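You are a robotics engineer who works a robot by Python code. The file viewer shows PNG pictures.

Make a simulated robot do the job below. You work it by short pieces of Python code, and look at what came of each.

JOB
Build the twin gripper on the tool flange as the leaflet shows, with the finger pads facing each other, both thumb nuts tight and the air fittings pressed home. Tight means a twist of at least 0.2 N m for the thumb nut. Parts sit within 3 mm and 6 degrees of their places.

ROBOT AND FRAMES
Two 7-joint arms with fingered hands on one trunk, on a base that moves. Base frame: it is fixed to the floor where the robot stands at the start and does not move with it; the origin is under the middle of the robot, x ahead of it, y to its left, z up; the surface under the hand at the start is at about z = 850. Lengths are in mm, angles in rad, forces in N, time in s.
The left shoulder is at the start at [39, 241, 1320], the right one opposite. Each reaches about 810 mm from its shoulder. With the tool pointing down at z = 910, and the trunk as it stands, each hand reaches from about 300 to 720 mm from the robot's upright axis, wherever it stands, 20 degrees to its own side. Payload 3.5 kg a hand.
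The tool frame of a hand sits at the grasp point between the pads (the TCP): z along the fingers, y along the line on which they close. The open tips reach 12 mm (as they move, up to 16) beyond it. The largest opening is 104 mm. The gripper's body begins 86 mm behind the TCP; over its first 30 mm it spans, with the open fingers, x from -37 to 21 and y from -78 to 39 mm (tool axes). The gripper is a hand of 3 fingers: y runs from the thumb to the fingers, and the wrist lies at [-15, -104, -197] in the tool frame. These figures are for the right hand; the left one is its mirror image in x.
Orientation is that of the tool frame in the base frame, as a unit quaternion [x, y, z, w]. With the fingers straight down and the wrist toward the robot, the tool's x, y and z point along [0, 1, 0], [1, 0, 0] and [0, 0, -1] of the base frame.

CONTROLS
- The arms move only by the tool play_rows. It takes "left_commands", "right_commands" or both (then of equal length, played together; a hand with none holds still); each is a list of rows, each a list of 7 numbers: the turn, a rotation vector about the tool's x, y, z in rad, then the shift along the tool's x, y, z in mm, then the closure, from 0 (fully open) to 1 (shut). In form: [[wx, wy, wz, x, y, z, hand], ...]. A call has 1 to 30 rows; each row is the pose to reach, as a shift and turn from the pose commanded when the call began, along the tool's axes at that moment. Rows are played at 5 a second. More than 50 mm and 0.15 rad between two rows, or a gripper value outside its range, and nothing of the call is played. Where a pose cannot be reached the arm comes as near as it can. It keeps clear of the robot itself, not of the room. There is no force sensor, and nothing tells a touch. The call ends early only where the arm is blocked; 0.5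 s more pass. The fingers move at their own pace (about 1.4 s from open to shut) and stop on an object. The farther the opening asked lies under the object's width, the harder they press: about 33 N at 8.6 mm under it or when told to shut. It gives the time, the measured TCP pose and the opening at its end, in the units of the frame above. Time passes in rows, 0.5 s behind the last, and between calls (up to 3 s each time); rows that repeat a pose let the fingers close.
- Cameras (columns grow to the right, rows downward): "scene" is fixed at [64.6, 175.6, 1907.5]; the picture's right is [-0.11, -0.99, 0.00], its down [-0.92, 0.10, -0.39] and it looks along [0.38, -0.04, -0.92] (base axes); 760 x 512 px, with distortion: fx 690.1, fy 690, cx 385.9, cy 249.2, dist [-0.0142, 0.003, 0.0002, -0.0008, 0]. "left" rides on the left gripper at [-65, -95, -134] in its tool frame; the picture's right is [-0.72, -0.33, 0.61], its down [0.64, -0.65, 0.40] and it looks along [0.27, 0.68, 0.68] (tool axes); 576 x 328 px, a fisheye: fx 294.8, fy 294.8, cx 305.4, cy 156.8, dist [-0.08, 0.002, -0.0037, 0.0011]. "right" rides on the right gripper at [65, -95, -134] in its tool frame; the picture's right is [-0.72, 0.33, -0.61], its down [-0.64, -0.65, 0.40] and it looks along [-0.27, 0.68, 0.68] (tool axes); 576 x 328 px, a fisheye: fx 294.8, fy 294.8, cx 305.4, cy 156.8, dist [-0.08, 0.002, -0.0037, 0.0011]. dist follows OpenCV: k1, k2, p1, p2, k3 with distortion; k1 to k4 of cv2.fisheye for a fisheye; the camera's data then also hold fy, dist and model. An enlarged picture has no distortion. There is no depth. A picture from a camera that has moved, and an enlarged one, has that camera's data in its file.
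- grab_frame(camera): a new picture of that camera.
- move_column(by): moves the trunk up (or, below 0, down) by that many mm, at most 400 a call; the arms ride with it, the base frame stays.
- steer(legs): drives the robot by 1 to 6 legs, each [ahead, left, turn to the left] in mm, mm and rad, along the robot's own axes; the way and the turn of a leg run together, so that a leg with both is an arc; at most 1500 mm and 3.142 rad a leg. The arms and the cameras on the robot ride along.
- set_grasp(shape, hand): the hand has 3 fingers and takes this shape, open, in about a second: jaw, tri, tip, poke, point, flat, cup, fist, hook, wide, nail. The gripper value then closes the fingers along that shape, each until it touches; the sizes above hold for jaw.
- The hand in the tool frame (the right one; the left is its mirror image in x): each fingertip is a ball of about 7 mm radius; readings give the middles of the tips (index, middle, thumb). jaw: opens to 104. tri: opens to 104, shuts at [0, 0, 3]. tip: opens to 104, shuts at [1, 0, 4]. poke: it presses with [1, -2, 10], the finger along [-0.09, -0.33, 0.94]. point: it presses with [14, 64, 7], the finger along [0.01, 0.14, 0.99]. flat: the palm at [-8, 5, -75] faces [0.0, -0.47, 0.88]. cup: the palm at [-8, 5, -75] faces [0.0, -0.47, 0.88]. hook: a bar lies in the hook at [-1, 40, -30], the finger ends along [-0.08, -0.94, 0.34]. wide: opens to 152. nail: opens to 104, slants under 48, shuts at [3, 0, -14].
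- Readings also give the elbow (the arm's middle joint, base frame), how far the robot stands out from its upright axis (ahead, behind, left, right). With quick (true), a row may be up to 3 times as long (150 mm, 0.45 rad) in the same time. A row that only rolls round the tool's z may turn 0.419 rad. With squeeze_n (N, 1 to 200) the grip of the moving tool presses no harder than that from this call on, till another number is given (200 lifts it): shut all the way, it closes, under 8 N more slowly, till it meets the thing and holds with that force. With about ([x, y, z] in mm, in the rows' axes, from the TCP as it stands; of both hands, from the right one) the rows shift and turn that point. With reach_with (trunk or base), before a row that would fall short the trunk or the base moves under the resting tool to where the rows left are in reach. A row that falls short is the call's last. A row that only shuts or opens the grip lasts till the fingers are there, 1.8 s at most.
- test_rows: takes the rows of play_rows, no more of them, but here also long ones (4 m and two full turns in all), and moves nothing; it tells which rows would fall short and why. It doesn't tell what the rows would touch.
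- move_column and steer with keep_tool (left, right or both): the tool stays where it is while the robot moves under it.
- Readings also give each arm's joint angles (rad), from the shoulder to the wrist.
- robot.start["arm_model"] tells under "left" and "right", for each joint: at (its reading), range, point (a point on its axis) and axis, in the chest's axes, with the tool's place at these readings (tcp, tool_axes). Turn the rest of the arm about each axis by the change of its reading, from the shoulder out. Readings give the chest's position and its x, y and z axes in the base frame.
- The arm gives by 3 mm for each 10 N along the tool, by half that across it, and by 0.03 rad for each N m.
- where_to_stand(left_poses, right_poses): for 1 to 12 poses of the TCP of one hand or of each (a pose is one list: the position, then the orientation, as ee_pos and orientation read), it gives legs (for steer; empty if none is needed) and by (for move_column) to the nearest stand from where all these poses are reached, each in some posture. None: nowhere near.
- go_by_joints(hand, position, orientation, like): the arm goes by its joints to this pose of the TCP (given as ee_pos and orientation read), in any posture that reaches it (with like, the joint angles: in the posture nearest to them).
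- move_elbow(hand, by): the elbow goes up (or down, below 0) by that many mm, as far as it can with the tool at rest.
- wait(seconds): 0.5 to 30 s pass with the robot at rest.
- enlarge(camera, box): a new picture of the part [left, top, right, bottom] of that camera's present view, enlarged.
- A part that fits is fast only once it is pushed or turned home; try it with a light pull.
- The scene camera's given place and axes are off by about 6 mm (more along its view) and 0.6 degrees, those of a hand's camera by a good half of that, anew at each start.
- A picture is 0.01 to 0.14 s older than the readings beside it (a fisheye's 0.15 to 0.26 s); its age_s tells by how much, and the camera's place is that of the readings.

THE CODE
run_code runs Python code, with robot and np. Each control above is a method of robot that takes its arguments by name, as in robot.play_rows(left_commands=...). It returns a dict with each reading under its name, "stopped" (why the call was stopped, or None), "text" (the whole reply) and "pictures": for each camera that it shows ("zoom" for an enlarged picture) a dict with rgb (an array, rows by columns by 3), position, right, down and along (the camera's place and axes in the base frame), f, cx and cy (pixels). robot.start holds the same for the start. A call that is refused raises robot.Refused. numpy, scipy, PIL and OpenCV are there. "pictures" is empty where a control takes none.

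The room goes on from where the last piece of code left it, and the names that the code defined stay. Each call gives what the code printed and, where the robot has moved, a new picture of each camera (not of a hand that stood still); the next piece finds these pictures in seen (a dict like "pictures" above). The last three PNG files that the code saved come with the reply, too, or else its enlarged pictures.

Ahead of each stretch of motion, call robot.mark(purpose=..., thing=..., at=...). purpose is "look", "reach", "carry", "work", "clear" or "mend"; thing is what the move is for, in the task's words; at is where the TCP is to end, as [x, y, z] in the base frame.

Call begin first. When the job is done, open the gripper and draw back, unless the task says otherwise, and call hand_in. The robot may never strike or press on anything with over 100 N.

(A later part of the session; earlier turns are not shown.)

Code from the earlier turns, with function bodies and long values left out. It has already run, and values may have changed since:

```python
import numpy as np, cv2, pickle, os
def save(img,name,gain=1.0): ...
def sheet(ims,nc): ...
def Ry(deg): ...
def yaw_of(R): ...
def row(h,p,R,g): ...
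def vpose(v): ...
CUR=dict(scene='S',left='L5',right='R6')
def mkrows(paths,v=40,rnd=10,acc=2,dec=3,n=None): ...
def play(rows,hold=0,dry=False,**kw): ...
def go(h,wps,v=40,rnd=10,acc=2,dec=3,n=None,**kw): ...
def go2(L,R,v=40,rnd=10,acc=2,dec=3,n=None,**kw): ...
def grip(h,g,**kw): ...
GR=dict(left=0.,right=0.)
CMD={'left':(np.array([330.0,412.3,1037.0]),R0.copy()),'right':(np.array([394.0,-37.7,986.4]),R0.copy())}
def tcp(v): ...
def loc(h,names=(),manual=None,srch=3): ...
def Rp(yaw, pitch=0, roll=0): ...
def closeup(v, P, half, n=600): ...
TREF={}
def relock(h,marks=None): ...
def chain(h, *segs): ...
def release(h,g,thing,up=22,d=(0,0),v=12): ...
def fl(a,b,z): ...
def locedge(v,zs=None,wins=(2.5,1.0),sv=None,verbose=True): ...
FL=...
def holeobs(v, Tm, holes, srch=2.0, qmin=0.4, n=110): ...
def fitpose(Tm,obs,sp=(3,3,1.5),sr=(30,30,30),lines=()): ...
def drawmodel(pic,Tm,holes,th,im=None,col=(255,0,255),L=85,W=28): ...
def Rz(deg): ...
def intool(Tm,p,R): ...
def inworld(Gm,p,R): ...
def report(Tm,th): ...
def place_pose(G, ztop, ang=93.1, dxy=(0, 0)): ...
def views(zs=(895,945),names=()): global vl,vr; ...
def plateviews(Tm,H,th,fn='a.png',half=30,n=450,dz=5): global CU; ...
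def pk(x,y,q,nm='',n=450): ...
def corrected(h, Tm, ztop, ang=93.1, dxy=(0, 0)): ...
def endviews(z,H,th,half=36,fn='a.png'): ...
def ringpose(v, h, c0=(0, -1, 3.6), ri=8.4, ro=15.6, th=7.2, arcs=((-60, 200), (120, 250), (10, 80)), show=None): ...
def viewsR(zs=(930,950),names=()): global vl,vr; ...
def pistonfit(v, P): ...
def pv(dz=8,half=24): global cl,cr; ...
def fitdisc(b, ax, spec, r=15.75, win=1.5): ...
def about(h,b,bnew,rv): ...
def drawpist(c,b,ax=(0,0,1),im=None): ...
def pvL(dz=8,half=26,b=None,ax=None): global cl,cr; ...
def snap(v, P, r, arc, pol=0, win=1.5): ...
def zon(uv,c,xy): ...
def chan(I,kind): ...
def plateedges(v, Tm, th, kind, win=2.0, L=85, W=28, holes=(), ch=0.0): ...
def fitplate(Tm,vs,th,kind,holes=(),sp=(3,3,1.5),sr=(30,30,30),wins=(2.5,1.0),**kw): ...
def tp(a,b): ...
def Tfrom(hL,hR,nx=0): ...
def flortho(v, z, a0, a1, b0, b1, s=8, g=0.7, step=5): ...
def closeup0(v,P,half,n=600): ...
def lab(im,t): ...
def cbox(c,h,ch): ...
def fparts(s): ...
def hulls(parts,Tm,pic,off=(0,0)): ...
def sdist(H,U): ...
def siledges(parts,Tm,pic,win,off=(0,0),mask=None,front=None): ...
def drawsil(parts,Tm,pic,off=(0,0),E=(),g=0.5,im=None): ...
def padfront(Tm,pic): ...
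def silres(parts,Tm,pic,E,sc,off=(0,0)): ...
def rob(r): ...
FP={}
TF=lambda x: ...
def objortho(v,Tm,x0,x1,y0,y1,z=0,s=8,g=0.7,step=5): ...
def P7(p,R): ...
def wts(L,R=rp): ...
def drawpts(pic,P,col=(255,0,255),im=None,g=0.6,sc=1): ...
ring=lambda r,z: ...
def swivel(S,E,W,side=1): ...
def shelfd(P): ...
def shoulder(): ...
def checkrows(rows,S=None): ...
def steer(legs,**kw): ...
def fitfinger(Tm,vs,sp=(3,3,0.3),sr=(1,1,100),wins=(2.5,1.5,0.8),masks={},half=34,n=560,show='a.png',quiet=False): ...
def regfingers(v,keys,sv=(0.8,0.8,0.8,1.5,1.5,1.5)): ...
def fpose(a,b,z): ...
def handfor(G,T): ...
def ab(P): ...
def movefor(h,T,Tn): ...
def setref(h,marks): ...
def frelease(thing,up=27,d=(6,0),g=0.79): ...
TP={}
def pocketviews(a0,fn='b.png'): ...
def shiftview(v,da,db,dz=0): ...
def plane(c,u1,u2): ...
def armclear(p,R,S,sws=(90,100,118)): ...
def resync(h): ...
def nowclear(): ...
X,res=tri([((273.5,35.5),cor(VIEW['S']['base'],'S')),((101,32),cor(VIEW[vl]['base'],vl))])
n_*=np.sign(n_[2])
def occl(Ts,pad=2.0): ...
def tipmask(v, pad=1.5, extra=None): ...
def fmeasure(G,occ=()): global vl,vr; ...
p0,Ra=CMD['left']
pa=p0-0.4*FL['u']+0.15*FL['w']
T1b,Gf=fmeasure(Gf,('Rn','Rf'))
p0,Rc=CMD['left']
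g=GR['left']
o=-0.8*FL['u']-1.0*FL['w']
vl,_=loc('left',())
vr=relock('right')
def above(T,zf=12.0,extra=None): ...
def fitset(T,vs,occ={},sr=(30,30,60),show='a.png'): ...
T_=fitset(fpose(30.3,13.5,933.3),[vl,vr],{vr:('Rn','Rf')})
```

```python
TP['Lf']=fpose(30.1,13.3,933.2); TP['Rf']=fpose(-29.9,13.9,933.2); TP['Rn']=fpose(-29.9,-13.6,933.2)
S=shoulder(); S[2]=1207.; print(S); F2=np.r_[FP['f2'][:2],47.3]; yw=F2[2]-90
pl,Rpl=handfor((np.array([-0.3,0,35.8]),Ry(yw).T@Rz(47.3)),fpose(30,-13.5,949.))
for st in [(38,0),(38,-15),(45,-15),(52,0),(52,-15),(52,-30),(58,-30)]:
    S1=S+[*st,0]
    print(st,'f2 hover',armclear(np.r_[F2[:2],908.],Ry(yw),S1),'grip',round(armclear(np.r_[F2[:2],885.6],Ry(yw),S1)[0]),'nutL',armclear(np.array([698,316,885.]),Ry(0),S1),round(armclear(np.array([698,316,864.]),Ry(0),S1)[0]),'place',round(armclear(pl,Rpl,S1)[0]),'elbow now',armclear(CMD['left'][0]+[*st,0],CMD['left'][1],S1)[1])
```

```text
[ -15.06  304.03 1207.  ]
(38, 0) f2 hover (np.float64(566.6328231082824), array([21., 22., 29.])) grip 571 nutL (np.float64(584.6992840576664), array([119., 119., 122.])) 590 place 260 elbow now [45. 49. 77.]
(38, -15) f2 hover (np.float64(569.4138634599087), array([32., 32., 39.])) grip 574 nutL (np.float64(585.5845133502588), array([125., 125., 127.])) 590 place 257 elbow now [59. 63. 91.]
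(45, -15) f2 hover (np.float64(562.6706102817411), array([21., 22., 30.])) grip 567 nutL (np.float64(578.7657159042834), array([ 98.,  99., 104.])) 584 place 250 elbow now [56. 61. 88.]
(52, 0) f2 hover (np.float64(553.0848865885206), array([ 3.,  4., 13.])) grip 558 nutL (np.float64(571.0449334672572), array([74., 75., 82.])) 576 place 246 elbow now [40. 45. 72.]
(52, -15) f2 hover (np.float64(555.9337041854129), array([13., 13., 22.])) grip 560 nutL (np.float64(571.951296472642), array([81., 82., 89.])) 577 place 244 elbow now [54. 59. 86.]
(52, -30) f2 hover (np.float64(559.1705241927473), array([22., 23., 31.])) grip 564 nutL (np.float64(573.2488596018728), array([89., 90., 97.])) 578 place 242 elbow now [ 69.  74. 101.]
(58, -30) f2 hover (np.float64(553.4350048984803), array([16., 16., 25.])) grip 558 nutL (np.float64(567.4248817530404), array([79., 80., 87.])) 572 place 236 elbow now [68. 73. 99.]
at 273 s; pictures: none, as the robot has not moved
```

```python
LX=X.copy()
HP=np.array([(0,0,12),(-18,46,-30),(18,46,-30),(37,39,-90),(-21,39,-90),(0,-45,-30),(-65,-95,-134),(-85,-95,-134)],float)
def leafclear(p,R,extra=()):
    P=p+np.r_[HP,np.reshape(extra,(-1,3))]@R.T; d=(P-LX)@n_; dy=P[:,1]-272
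    return float(np.min(np.where(dy>0,np.hypot(np.maximum(d,0),dy),d)))
ST1=np.array([38,-15,0.]); S1=S+ST1
hv=np.r_[F2[:2],907.5]-Ry(yw)@[-0.3,0.2,0]
wps=[((400,160,998),Ry(5),0.79),((540,250,965),Ry(10),0.79),((612,305,935),Ry(0),0.79),((637,316,918),Ry(-25),0.79),(hv,Ry(yw),0.79)]
keep=CMD['left']; CMD['left']=(keep[0]+ST1,keep[1]); rows=mkrows({'left':wps},v=42,rnd=14,acc=2,dec=4)['left']; CMD['left']=keep
for p,R,g in rows: print(p.round(),round(yaw_of(R)),*armclear(p,R,S1),round(leafclear(p,R)))
```

```text
[344. 141. 998.] 5 253.82682277654905 [52. 57. 84.] 270
[373. 151. 998.] 5 275.16911912418084 [40. 44. 69.] 244
[409. 166. 996.] 5 304.28677381926883 [35. 37. 59.] 210
[442. 187. 988.] 6 329.4274850879443 [35. 36. 53.] 176
[475. 208. 980.] 8 356.6065761110944 [36. 36. 49.] 143
[508. 229. 973.] 9 385.79482059988356 [36. 36. 46.] 109
[540. 251. 964.] 9 416.04426038696283 [28. 30. 43.] 76
[570. 273. 952.] 6 445.912259993769 [19. 20. 35.] 43
[600. 296. 940.] 2 477.6636529529107 [12. 13. 27.] 14
[617. 307. 932.] -5 498.61694902591876 [ 9. 10. 23.] 13
[624. 310. 927.] -12 512.6398368598 [ 7.  8. 20.] 11
[632. 314. 921.] -20 528.5830036356042 [ 8. 10. 21.] 9
[637. 317. 917.] -27 543.8125505670109 [13. 14. 24.] 7
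[638. 318. 913.] -34 554.6147852456754 [18. 19. 28.] 6
[638. 319. 910.] -39 562.7797998542032 [24. 25. 33.] 4
[638. 320. 908.] -42 567.8923860235093 [30. 30. 37.] 4
[638. 320. 908.] -43 569.6284390238939 [32. 33. 39.] 4
at 273 s; pictures: none, as the robot has not moved
```

```python
def leafclear(p,R,extra=()):
    P=p+np.r_[HP,np.reshape(extra,(-1,3))]@R.T; d=(P-LX)@n_; dy=P[:,1]-(263+(P[:,2]-855)*0.033)
    return float(np.min(np.where(dy>0,np.hypot(np.maximum(d,0),dy),d)))
ST1=np.array([47,-45,0.]); S1=S+ST1
wps=[((420,130,998),Ry(5),0.81),((545,240,965),Ry(14),0.81),((622,310,930),Ry(10),0.81),((640,321,915),Ry(-20),0.81),(hv,Ry(yw),0.81)]
keep=CMD['left']; CMD['left']=(keep[0]+ST1,keep[1]); rows=mkrows({'left':wps},v=42,rnd=14,acc=2,dec=4)['left']; CMD['left']=keep
for p,R,g in rows: print(p.round(),round(yaw_of(R)),round(armclear(p,R,S1)[0]),armclear(p,R,S1)[1],round(leafclear(p,R)))
print(armclear(np.r_[F2[:2],885.6],Ry(yw),S1),armclear(pl,Rpl,S1))
```

```text
[353. 111. 998.] 5 254 [ 78.  83. 110.] 264
[382. 119. 998.] 5 276 [63. 68. 94.] 238
[419. 132. 997.] 5 306 [53. 57. 81.] 204
[449. 156. 990.] 7 328 [47. 49. 71.] 172
[479. 182. 983.] 9 351 [45. 46. 64.] 142
[508. 207. 975.] 11 376 [45. 45. 60.] 111
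[537. 233. 967.] 13 404 [45. 45. 56.] 80
[565. 258. 956.] 13 432 [40. 42. 53.] 49
[593. 284. 943.] 12 461 [34. 35. 50.] 20
[618. 306. 932.] 9 489 [30. 32. 45.] 29
[626. 313. 926.] 3 500 [26. 27. 40.] 31
[631. 315. 923.] -5 510 [22. 23. 35.] 27
[635. 318. 919.] -12 522 [20. 21. 32.] 24
[639. 321. 915.] -20 535 [21. 22. 32.] 22
[639. 321. 913.] -28 545 [23. 24. 34.] 18
[639. 321. 910.] -34 554 [28. 29. 37.] 14
[639. 320. 909.] -39 562 [34. 35. 42.] 12
[638. 320. 908.] -42 566 [39. 39. 46.] 11
[638. 320. 908.] -43 568 [41. 41. 48.] 10
(np.float64(571.9809801345783), array([48., 49., 55.])) (np.float64(246.33287572836457), array([80., 77., 80.]))
at 273 s; pictures: none, as the robot has not moved
```

```python
robot.mark(purpose='reach',thing='fourth finger',at=[638.,320.,886.])
r=steer([[47.,-45.,0.]]); assert not r['stopped']
S=shoulder(); print(S)
rows=mkrows({'left':wps},v=42,rnd=14,acc=2,dec=4)['left']; cl_=min(armclear(p,R,S)[1].min() for p,R,g in rows); print(cl_,armclear(np.r_[F2[:2],885.6],Ry(yw),S)); assert cl_>=14
play({'left':rows},hold=1); nowclear()
vl,_=loc('left',('nutL',)); p,R=tcp(vl)
T2=fitfinger(TF(FP['f2']),[vl],sp=(3,3,0.01)); print('in tool',intool(T2,p,R)[0],p)
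T_=fitfinger(T2,[vl],sp=(3,3,3),show=None); print('free z: in tool',intool(T_,p,R)[0])
```

```text
turn 0.0011090858716148208 chest [9.9, 20.5, 1207.9] None
t=274.1 left pos [343.8 110.5 996.9] err [ 0.64  0.26 -0.84] rot err mrad [ 1.01 -3.45 -1.31] yaw 4.7 gap 21.8 
   tips [[-9.8, 17.9, 4.4], [9.5, 18.8, 4.0], [0.1, -18.7, 3.0]] elbow [304.8, 356.6, 1293.4] q [2.04, 0.414, -1.946, 2.466, 1.0, -1.599, 2.175] chest [9.9, 20.5, 1207.9]
t=274.1 right pos [449.7 -49.8 994.9] err [1.96 2.49 0.  ] rot err mrad [-2.06  1.46  3.27] yaw 96.9 gap 50.9 
   tips [[8.7, 32.3, 3.6], [-9.0, 33.3, 3.8], [0.3, -33.8, 3.6]] elbow [262.6, -385.0, 1098.0] q [1.211, 0.653, -1.045, 1.527, 2.04, -1.166, -1.065] chest [9.9, 20.5, 1207.9]
[  30.27  260.96 1205.28]
20.0 (np.float64(572.714804689468), array([49., 50., 55.]))
t=278.3 left pos [638.5 318.6 908. ] err [ 0.17 -1.69  0.5 ] rot err mrad [ 0.    0.   -0.26] yaw -42.7 gap 20.1 
   tips [[-9.0, 16.5, 3.9], [8.0, 16.5, 5.2], [-0.7, -18.1, 3.5]] elbow [295.1, 394.8, 1153.3] q [1.496, 0.553, -1.541, 0.628, 2.023, -0.916, -0.876] chest [10.2, 19.9, 1210.8]
swivel 91 clear (np.float64(569.4504593260151), array([43.]))
finger foot [638.39 319.45 850.  ] pad dir 47.0 lean mrad [-0.  0.] +- [ 0.07  0.05  0.01  0.96  0.98 13.63] n [95]
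in tool [-0.09 -0.58 57.1 ] [638.81 319.09 907.1 ]
finger foot [638.9  319.34 849.22] pad dir 46.9 lean mrad [-0.  0.] +- [ 0.38  0.09  0.57  0.97  0.99 13.69] n [94]
free z: in tool [ 0.18 -0.13 57.89]
at 278 s; pictures: scene, right, left, a.png
```

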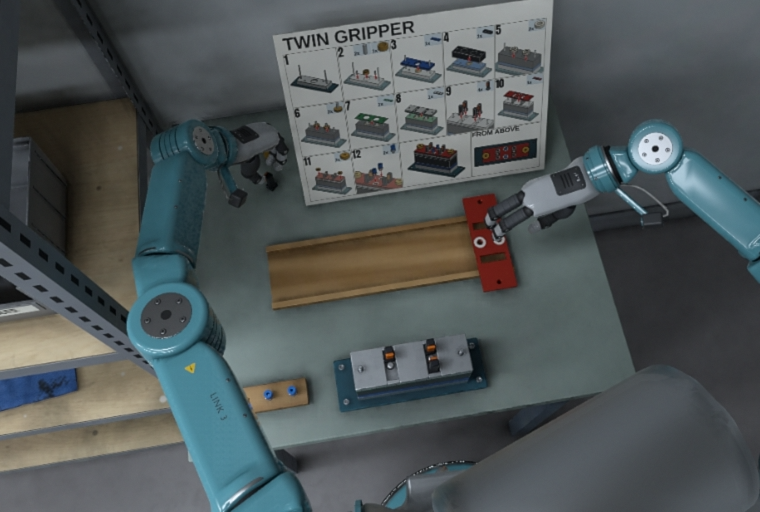

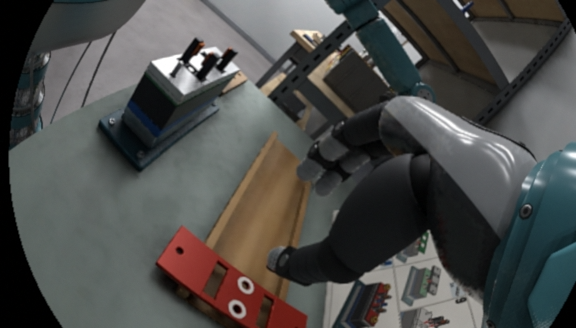

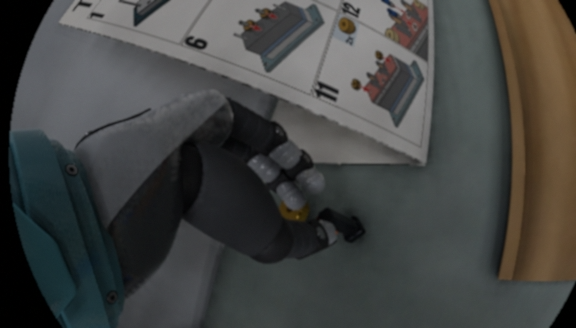

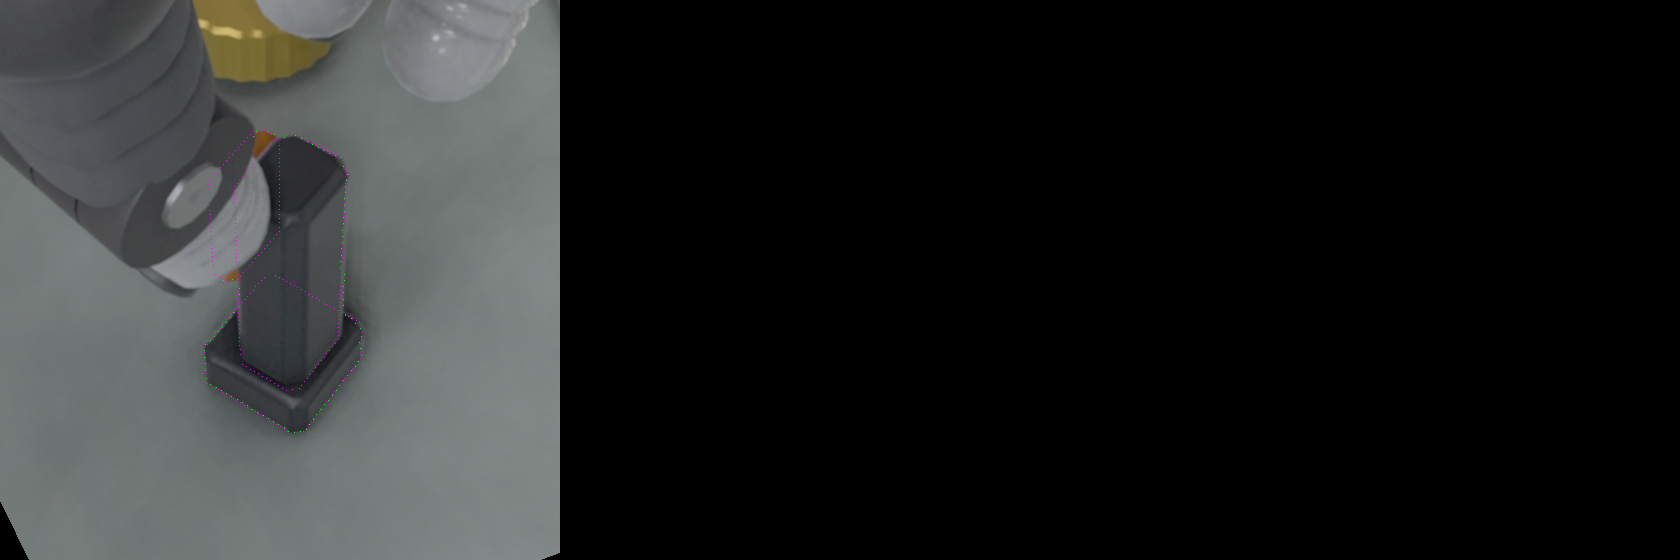

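```python
p0,Rc=CMD['left']; tgt=p0+Rc@np.array([0.1,-0.7,21.6])
go('left',[(tgt,)],v=8,acc=1.5,dec=2,rnd=2,hold=1)
vl,_=loc('left',()); p,R=tcp(vl); print(p-CMD['left'][0])
T2=fitfinger(TF(FP['f2']),[vl],sp=(3,3,0.01)); print('in tool',intool(T2,p,R)[0],p)
T_=fitfinger(T2,[vl],sp=(3,3,3),show=None); print('free z: in tool',intool(T_,p,R)[0])
```

```text
t=279.8 left pos [638.1 320.4 886.5] err [ 0.22 -0.44  0.6 ] rot err mrad [-1.83 -0.8   2.37] yaw -42.7 gap 20.1 
   tips [[-9.0, 16.5, 3.9], [8.0, 16.5, 5.2], [-0.7, -18.1, 3.5]] elbow [299.9, 389.5, 1146.3] q [1.484, 0.538, -1.595, 0.592, 2.094, -0.885, -0.925] chest [10.6, 20.1, 1207.9]
[-0.3  -0.24  1.08]
finger foot [637.69 320.28 850.  ] pad dir 47.2 lean mrad [-0. -0.] +- [ 0.07  0.05  0.01  0.96  0.98 14.62] n [99]
in tool [-0.28  0.31 36.98] [637.58 320.6  886.98]
finger foot [637.95 320.23 849.65] pad dir 47.3 lean mrad [-0. -0.] +- [ 0.34  0.08  0.43  0.96  1.   14.54] n [99]
free z: in tool [-0.14  0.53 37.34]
at 280 s; pictures: scene, left, a.png
```

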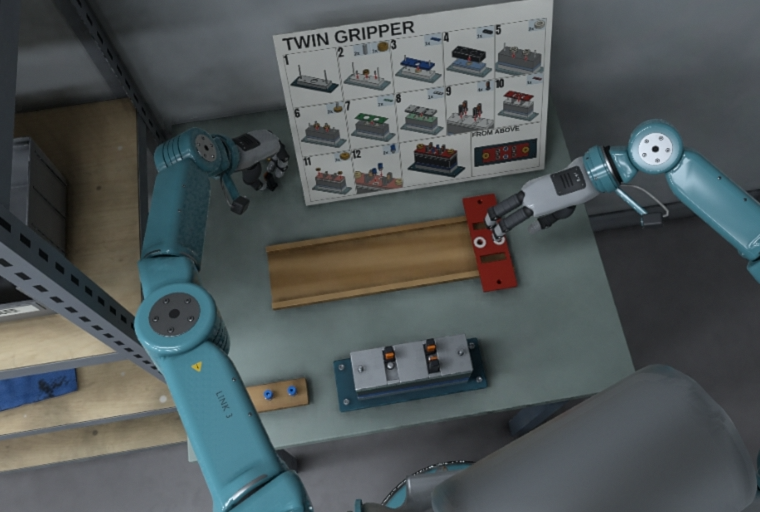

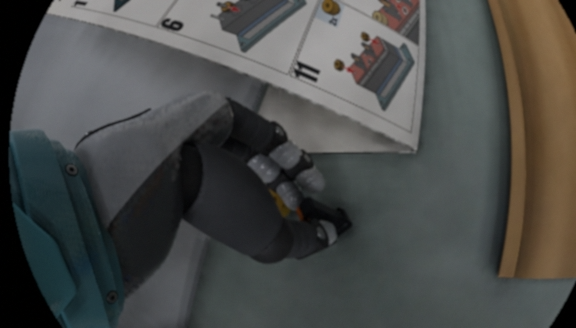

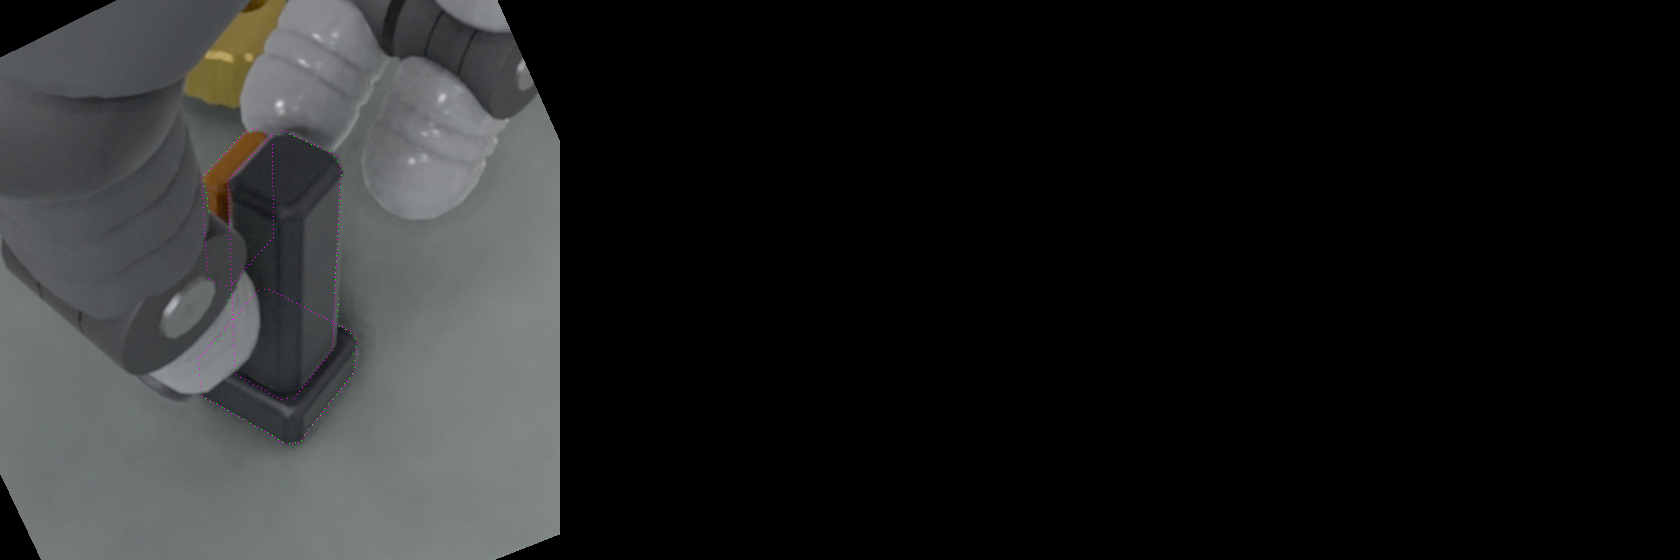

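```python
p0,Rc=CMD['left']; g=0.96
play({'left':[(p0,Rc,g),(p0,Rc,g)]},squeeze_n=5)
robot.mark(purpose='carry',thing='fourth finger',at=[267.,151.,970.])
play({'left':[(p0+[0,0,1.5],Rc,g),(p0+[0,0,5],Rc,g),(p0+[0,0.5,11],Rc,g),(p0+[0,1,15],Rc,g)]},hold=1)
vl,_=loc('left',()); p,R=tcp(vl)
Gf=(np.array([-0.3,0,37.]),R.T@Rz(47.2))
T2=fitfinger(inworld(Gf,p,R),[vl],sp=(3,3,0.7),sr=(80,80,200),wins=(3,2,1.2,0.8)); Gf=intool(T2,p,R); print('in tool',Gf[0],'axis',Gf[1][:,2]*1000,'pad',Gf[1][:,0]*1000)
S=shoulder(); pp,RR=handfor(Gf,fpose(30,-15.0,949.0)); print(pp,yaw_of(RR),armclear(pp,RR,S))
```

```text
t=280.8 left pos [638.3 320.5 886.2] err [ 0.42 -0.34  0.3 ] rot err mrad [0.   0.   2.37] yaw -42.7 gap 10.7 
   tips [[-7.4, 12.0, 2.7], [7.7, 11.5, 3.9], [-0.9, -11.6, 1.7]] elbow [299.9, 389.5, 1146.3] q [1.484, 0.538, -1.595, 0.592, 2.094, -0.885, -0.925] chest [10.8, 20.0, 1207.8]
t=281.9 left pos [639.2 322.9 902.7] err [1.32 1.06 1.8 ] rot err mrad [ 0.8  -1.83  2.37] yaw -42.7 gap 9.5 
   tips [[-8.8, 10.6, 3.9], [7.7, 11.5, 3.9], [0.2, -10.8, 2.2]] elbow [299.1, 396.1, 1154.1] q [1.511, 0.562, -1.599, 0.634, 2.075, -0.897, -0.888] chest [10.7, 20.0, 1207.9]
finger foot [638.78 322.27 865.13] pad dir 56.9 lean mrad [ 10. -58.] +- [ 0.49  0.11  0.6   4.82  7.73 15.21] n [91]
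in tool [ 0.9  -0.22 36.8 ] axis [ -32.68   46.17 -998.4 ] pad [ 985.63 -164.16  -39.86]
[266.27 152.38 985.78] -96.3587460295321 (np.float64(270.5938923018684), array([73., 70., 72.]))
at 282 s; pictures: scene, left, a.png
```

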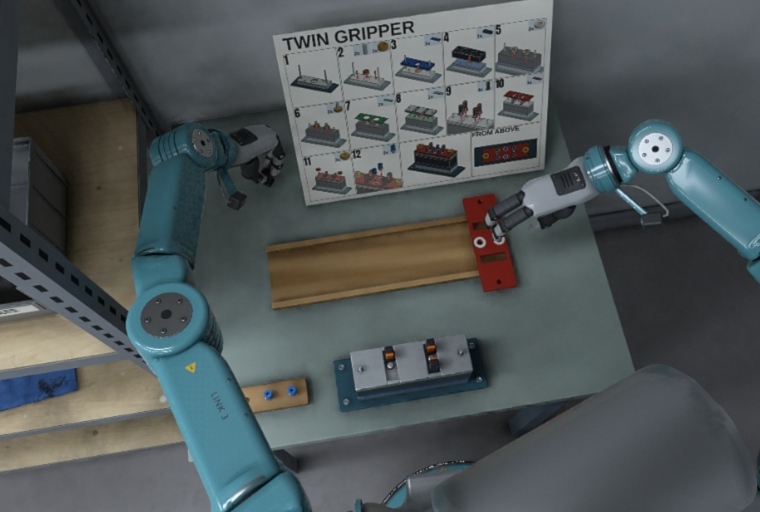

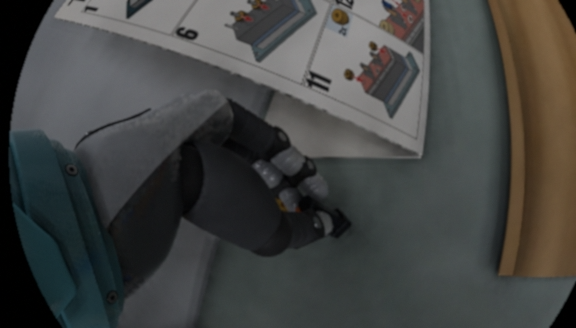

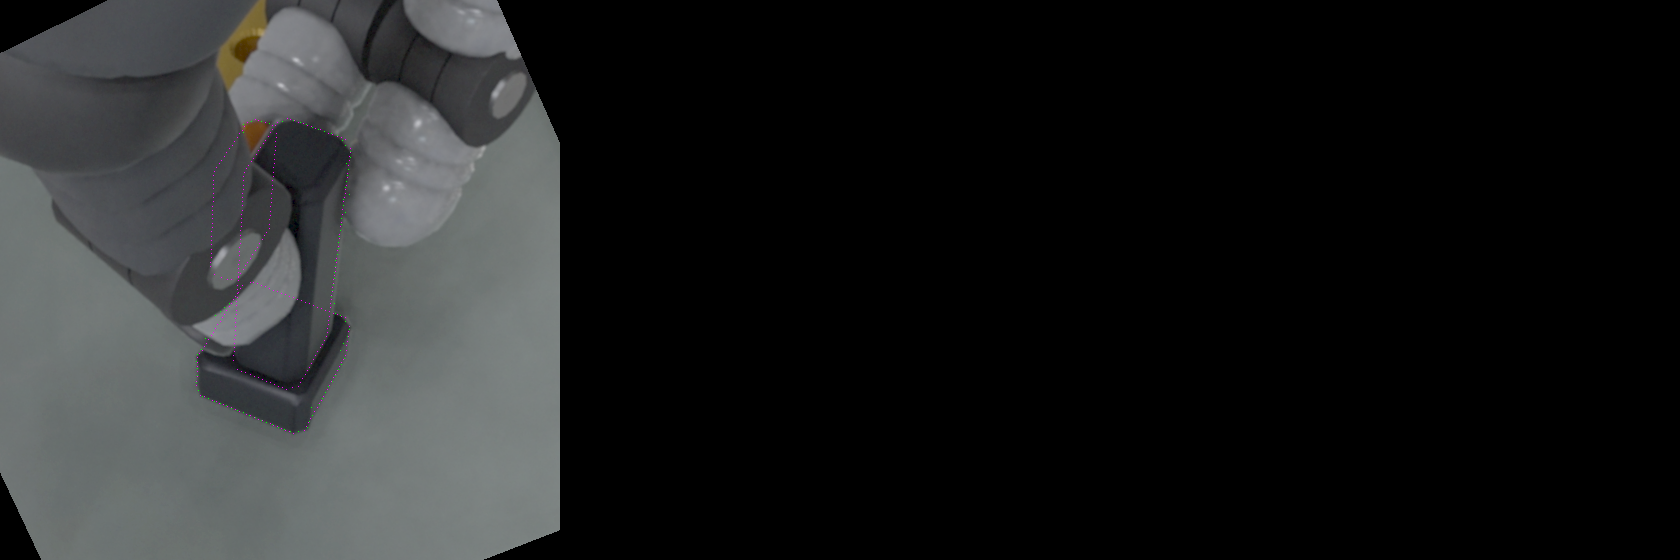

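```python
pp=pp+[0.5,0,1.2]
wps=[((638,323,922),-30),((622,310,940),5),((545,235,975),5),((430,160,1015),-40),((330,150,1024),-85),((275,152,1023),RR),(pp+[-2,0,15],RR),(pp,RR)]
rows=mkrows({'left':wps},v=43,rnd=9,acc=2,dec=4)['left']
for p,R,g in rows: print(p.round(),round(yaw_of(R)),round(armclear(p,R,S)[0]),armclear(p,R,S)[1],round(leafclear(p,R,[(0,0,37)])),ab(p+R@Gf[0]).round())
play({'left':rows+[(pp+[0,0,-17],RR,0.96)]},dry=True)
```

```text
[638. 322. 904.] -41 565 [36. 37. 44.] 13 [182. 366. 867.]
[638. 323. 914.] -35 554 [26. 26. 35.] 16 [182. 366. 878.]
[636. 322. 924.] -26 539 [18. 19. 29.] 19 [181. 365. 887.]
[633. 319. 928.] -18 524 [15. 16. 27.] 21 [179. 361. 891.]
[629. 316. 932.] -10 511 [16. 17. 29.] 23 [176. 357. 895.]
[625. 313. 936.] -2 501 [20. 21. 34.] 26 [173. 353. 900.]
[618. 306. 942.] 5 488 [25. 26. 40.] 25 [166. 344. 905.]
[590. 278. 955.] 5 457 [28. 29. 44.] 28 [141. 315. 918.]
[561. 250. 968.] 5 426 [35. 37. 53.] 61 [114. 285. 931.]
[535. 229. 978.] 1 401 [39. 40. 56.] 89 [ 94. 258. 942.]
[515. 215. 986.] -7 383 [37. 39. 55.] 110 [ 82. 237. 949.]
[494. 202. 993.] -15 367 [38. 39. 55.] 131 [ 69. 216. 956.]
[ 473.  188. 1000.] -23 353 [39. 41. 57.] 153 [ 57. 194. 963.]
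[ 453.  175. 1007.] -31 340 [42. 44. 60.] 176 [ 44. 173. 970.]
[ 432.  162. 1014.] -39 330 [44. 47. 63.] 200 [ 33. 152. 977.]
[ 414.  158. 1016.] -47 323 [46. 48. 64.] 220 [ 30. 133. 980.]
[ 395.  157. 1018.] -56 318 [48. 51. 65.] 238 [ 29. 115. 981.]
[ 377.  155. 1020.] -64 314 [50. 53. 66.] 255 [ 28.  97. 983.]
[ 359.  153. 1021.] -72 310 [52. 55. 68.] 271 [ 27.  79. 985.]
[ 341.  151. 1023.] -80 307 [53. 56. 70.] 287 [ 26.  61. 986.]
[ 316.  151. 1024.] -88 298 [57. 60. 73.] 310 [ 27.  36. 987.]
[ 284.  152. 1023.] -95 282 [66. 68. 78.] 338 [ 29.   2. 986.]
[ 268.  152. 1007.] -96 271 [71. 71. 78.] 343 [ 30. -13. 970.]
[266. 152. 992.] -96 270 [72. 71. 74.] 337 [ 30. -15. 955.]
[267. 152. 987.] -96 271 [72. 70. 72.] 334 [ 30. -15. 950.]
26 rows: every row is in reach
at 282 s; pictures: scene
```

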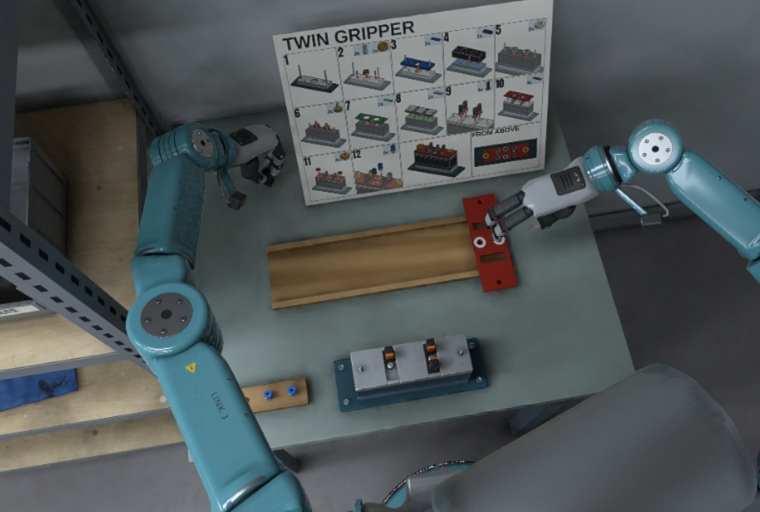

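```python
import inspect
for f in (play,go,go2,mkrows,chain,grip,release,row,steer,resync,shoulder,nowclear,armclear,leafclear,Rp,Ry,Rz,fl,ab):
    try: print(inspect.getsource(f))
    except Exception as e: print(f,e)
print(CMD,GR)
print(np.round(np.array(rows),3))
print(pp,RR)
```

```text
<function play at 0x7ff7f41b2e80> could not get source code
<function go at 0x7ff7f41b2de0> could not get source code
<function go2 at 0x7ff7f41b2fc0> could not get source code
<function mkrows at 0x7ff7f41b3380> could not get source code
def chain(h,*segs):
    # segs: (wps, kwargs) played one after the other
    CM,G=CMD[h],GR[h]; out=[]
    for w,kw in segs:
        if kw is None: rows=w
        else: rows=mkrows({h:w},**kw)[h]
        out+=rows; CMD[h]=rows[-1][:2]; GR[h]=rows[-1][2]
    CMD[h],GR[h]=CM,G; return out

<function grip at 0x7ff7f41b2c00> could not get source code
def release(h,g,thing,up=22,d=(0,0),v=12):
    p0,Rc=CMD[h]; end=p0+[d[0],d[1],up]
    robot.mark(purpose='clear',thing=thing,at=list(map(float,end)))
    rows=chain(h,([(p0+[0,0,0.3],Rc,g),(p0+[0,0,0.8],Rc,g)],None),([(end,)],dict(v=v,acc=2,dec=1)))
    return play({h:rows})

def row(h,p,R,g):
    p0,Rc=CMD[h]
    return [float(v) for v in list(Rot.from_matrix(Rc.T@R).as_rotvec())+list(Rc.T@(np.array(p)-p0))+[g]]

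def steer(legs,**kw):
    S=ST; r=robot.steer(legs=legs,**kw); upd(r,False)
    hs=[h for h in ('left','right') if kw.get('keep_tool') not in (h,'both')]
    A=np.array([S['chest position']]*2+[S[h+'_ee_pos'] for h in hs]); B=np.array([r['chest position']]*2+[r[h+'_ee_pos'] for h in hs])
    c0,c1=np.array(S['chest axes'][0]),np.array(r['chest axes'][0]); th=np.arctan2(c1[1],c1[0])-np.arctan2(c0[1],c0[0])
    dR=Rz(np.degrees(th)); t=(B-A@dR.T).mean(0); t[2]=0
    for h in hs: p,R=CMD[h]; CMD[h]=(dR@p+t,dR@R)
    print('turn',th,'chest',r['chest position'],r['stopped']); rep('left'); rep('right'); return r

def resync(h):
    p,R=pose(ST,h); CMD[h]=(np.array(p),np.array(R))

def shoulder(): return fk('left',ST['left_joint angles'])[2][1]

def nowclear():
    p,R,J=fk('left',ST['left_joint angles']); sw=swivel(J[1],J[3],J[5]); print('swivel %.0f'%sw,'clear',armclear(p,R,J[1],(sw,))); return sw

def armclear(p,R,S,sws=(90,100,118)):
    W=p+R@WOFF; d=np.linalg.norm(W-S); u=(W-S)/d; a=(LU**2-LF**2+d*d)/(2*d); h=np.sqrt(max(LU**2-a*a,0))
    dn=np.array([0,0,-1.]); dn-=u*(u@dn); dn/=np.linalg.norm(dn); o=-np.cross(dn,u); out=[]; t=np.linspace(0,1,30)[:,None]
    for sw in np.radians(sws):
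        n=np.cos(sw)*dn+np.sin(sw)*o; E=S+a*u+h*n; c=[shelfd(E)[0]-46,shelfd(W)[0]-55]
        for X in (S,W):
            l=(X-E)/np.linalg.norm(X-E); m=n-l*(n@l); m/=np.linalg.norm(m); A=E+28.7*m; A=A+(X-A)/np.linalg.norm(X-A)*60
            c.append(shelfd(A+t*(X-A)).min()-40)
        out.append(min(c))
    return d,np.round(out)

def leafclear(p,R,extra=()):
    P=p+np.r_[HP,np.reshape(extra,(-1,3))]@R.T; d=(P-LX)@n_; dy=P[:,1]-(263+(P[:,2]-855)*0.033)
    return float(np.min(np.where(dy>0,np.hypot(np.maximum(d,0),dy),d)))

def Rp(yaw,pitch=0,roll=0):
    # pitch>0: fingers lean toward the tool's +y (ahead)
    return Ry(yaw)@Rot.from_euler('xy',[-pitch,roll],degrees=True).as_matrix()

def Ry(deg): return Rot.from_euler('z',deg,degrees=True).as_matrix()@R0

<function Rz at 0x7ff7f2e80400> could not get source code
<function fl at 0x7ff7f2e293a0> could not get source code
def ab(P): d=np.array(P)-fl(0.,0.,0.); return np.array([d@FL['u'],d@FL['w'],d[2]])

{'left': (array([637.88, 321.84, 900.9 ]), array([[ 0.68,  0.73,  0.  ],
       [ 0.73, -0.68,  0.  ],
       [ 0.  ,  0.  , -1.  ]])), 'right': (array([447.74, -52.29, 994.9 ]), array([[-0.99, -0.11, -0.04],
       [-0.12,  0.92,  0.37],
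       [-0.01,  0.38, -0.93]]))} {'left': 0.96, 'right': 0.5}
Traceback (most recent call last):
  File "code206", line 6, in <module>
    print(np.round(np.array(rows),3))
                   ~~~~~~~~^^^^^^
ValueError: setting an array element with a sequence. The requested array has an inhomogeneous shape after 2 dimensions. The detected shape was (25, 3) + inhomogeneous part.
at 282 s; pictures: none, as the robot has not moved
```

```python
for r in rows: print(np.round(r[0],1), round(np.degrees(np.arctan2(r[1][1,1],r[1][0,1])),1), np.round(r[1][:,2],2), r[2])
print(pp,RR,Gf)
print({k:(v[0],) for k,v in TP.items()}); print(TREF); print(CUR)
```

```text
[637.9 322.  904.3] -40.7 [ 0.  0. -1.] 0.9600000000000001
[638.  322.6 914.4] -34.6 [ 0.  0. -1.] 0.9600000000000001
[636.4 321.7 923.8] -26.5 [ 0.  0. -1.] 0.9600000000000001
[632.7 318.7 928. ] -18.4 [ 0.  0. -1.] 0.9600000000000001
[629.  315.7 932.2] -10.2 [ 0.  0. -1.] 0.9600000000000001
[625.3 312.6 936.3] -2.1 [ 0.  0. -1.] 0.9600000000000001
[617.5 305.6 941.9] 4.7 [ 0.  0. -1.] 0.9600000000000001
[589.6 278.4 954.7] 5.0 [ 0.  0. -1.] 0.9600000000000001
[560.6 250.2 967.9] 5.0 [ 0.  0. -1.] 0.9600000000000001
[535.5 228.8 978.3] 1.3 [ 0.  0. -1.] 0.9600000000000001
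[514.7 215.3 985.5] -6.8 [ 0.  0. -1.] 0.9600000000000001
[494.  201.7 992.7] -15.0 [ 0.  0. -1.] 0.9600000000000001
[ 473.3  188.2 1000. ] -23.1 [ 0.  0. -1.] 0.9600000000000001
[ 452.5  174.7 1007.2] -31.2 [ 0.  0. -1.] 0.9600000000000001
[ 431.9  161.7 1014.1] -39.3 [ 0.  0. -1.] 0.9600000000000001
[ 413.5  158.4 1016.5] -47.4 [ 0.  0. -1.] 0.9600000000000001
[ 395.5  156.5 1018.1] -55.5 [ 0.  0. -1.] 0.9600000000000001
[ 377.5  154.7 1019.7] -63.6 [ 0.  0. -1.] 0.9600000000000001
[ 359.4  152.9 1021.4] -71.8 [ 0.  0. -1.] 0.9600000000000001
[ 341.4  151.1 1023. ] -79.9 [-0. -0. -1.] 0.9600000000000001
[ 316.1  150.5 1023.7] -87.9 [-0.01 -0.01 -1.  ] 0.9600000000000001
[ 283.5  151.7 1022.5] -94.5 [-0.03 -0.04 -1.  ] 0.9600000000000001
[ 268.3  152.3 1007.3] -96.3 [-0.04 -0.04 -1.  ] 0.9600000000000001
[266.4 152.4 992.2] -96.4 [-0.04 -0.04 -1.  ] 0.9600000000000001
[266.8 152.4 987. ] -96.4 [-0.04 -0.04 -1.  ] 0.9600000000000001
[266.77 152.38 986.98] [[ 0.99 -0.11 -0.04]
 [-0.11 -0.99 -0.04]
 [-0.03  0.05 -1.  ]] (array([ 0.9 , -0.22, 36.8 ]), array([[ 0.99, -0.17, -0.03],
       [-0.16, -0.99,  0.05],
       [-0.04, -0.04, -1.  ]]))
{'Rn': (array([270.44,  91.21, 933.2 ]),), 'Rf': (array([297.9,  92.7, 933.2]),), 'Lf': (array([294.05, 152.58, 933.2 ]),)}
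{'right': ('R157', [array([260.69,  17.36, 862.  ]), array([314.84,  20.45, 862.38]), array([249.62,   5.86, 853.  ])]), 'left': ('L65', [array([304.01, 226.32, 861.85]), array([250.1 , 223.61, 861.9 ]), array([237.29, 233.52, 853.  ]), array([272.86, 302.96, 883.07])])}
{'scene': 'S', 'left': 'L170', 'right': 'R167'}
at 282 s; pictures: none, as the robot has not moved
```

```python
robot.mark(purpose='carry',thing='fourth finger',at=[267.0,152.4,971.0])
r=play({'left':rows},hold=1)
nowclear()
```

```text
t=287.6 left pos [267.1 152.5 987.5] err [0.33 0.12 0.52] rot err mrad [ 4.43  2.52 -0.51] yaw -96.4 gap 7.6 
   tips [[-7.8, 10.1, 4.4], [9.3, 11.2, 4.2], [0.2, -10.8, 2.2]] elbow [192.8, 511.5, 1245.2] q [1.981, 1.072, -2.021, 2.372, 1.943, -0.744, -0.616] chest [9.5, 19.7, 1211.9]
swivel 102 clear (np.float64(271.790171622632), array([70.]))
at 288 s; pictures: scene, left
```

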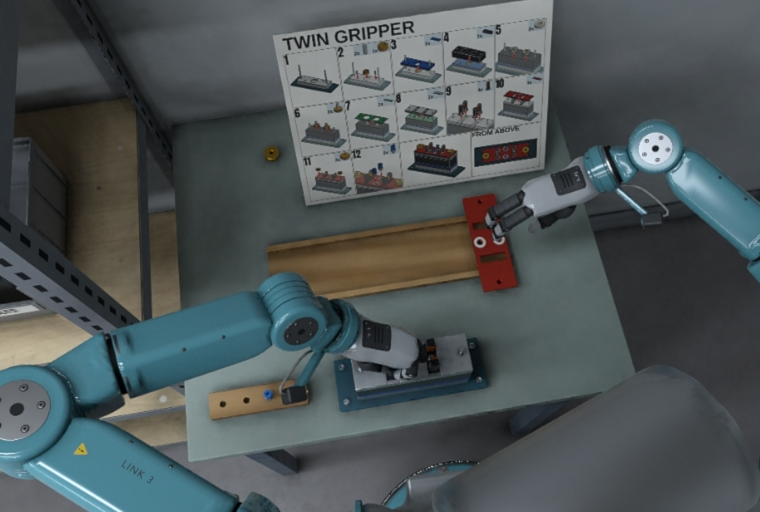

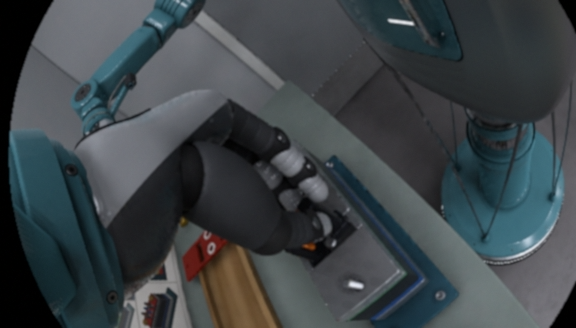

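```python
vr,_=loc('right',('scr3','scr4')); locedge(vr,(947,957))
vl,_=loc('left',()); locedge(vl,(947,957))
pocketviews(30)
save(sheet([closeup(vl,fl(30.,-13.5,960.),50)['rgb'],closeup(vr,fl(30.,-13.5,960.),50)['rgb']],2),'a.png',1.5)
```

```text
R171 e [-1.06 -0.79  0.54  1.32 -4.74 -0.34] tcp [448.71 -52.36 995.59] tcp-cmd [ 0.98 -0.07  0.69] rot [-3.54 -5.78 -0.4 ]
     long1:14:-0.29 short1:1:0.56 long-1:7:-0.04 short-1:10:0.10 stud1:10:0.05 stud-1:10:0.25 stud-1:10:0.01
L172 e [-0.56  0.22 -0.67  1.76 -1.48 -0.06] tcp [264.75 152.46 985.35] tcp-cmd [-2.02  0.08 -1.63] rot [ 8.66 -1.16  0.79]
     long1:3:-0.14 short1:5:-0.00 long-1:14:-0.04 short-1:2:0.16 stud1:10:0.97 stud1:10:-0.55 stud-1:9:-0.03 stud-1:5:-0.17
at 288 s; pictures: b.png, a.png
```

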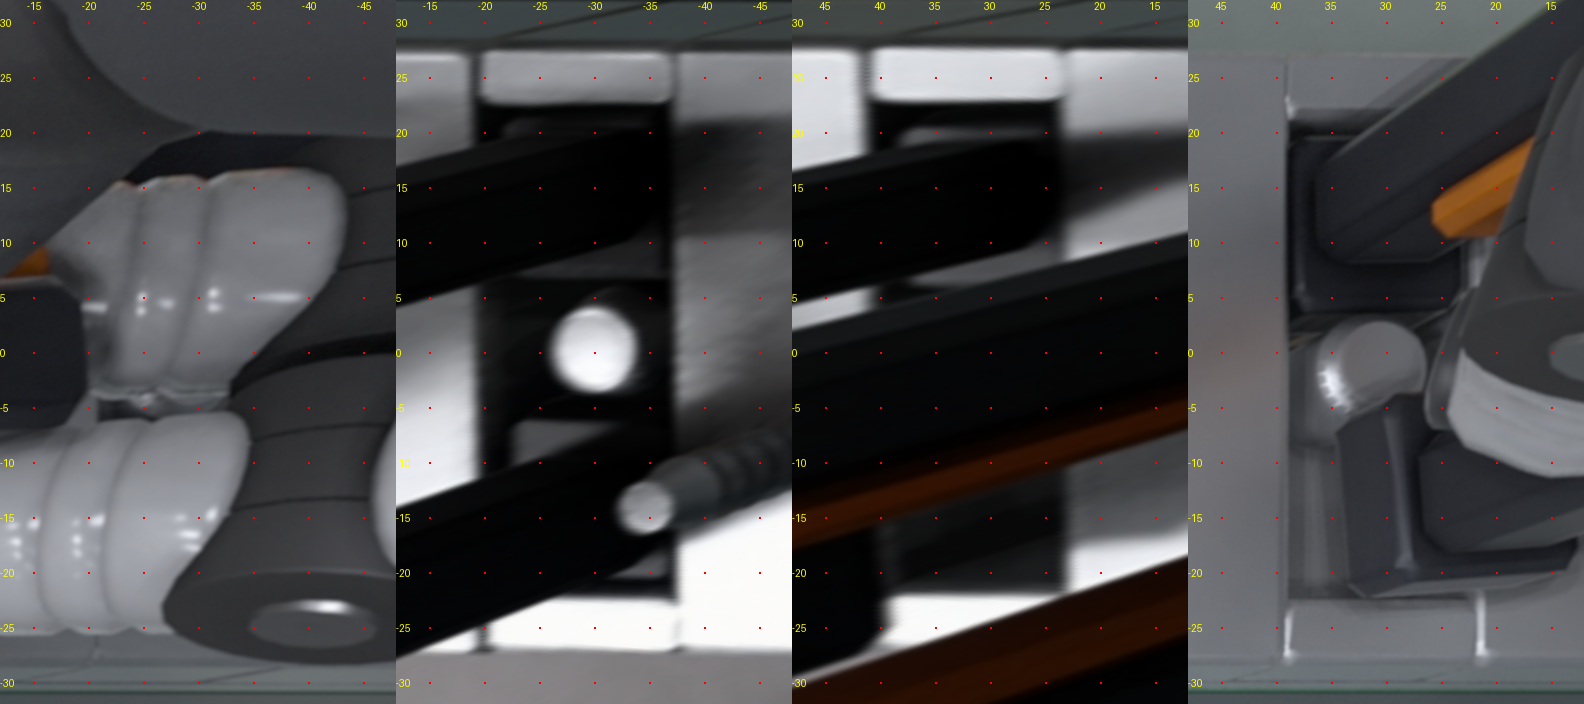

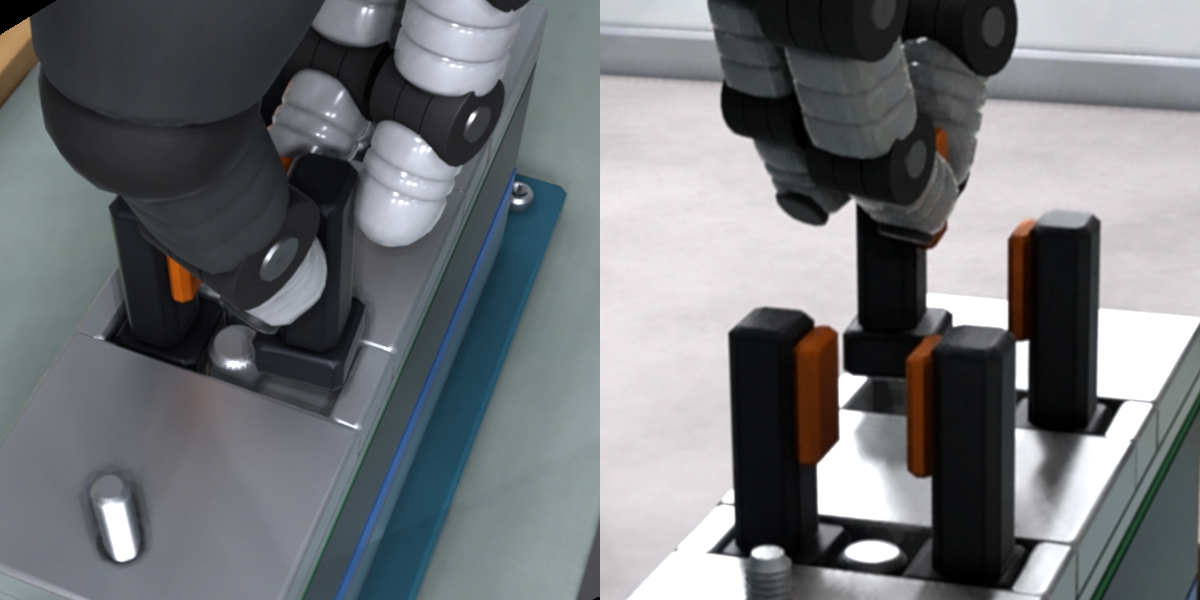

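```python
for k,occ in (('Lf',['Rf']),('Rn',[]),('Rf',[])):
    T0=TP[k]; ms={vr:above(T0,extra=occl([TP[j] for j in occ]) if occ else None)}
    T=fitfinger(T0,[vr],sp=(2,2,2),sr=(3,3,30),wins=(1.8,1.0,0.7),masks=ms,show=k+'.png',quiet=True)
    pos,R=vpose(vr); al=T0[0]+[0,0,25]-pos; al/=np.linalg.norm(al); d=T[0]-T0[0]; d-=al*(d@al)
    print(k,ab(T0[0]),'delta perp (a,b,z)',d@FL['u'],d@FL['w'],d[2],'al',al)
```

```text
Lf [ 30.1  13.3 933.2] delta perp (a,b,z) 0.37522764531802266 0.28683144791521914 0.8797049761409975 al [-0.26  0.91 -0.33]
Rn [-29.9 -13.6 933.2] delta perp (a,b,z) 0.2406180795882802 -0.13546730253310368 0.6841247390305907 al [-0.36  0.86 -0.37]
Rf [-29.9  13.9 933.2] delta perp (a,b,z) 0.49872228112262823 0.40051733521098093 0.9234556529093509 al [-0.29  0.88 -0.38]
at 288 s; pictures: Lf.png, Rn.png, Rf.png
```

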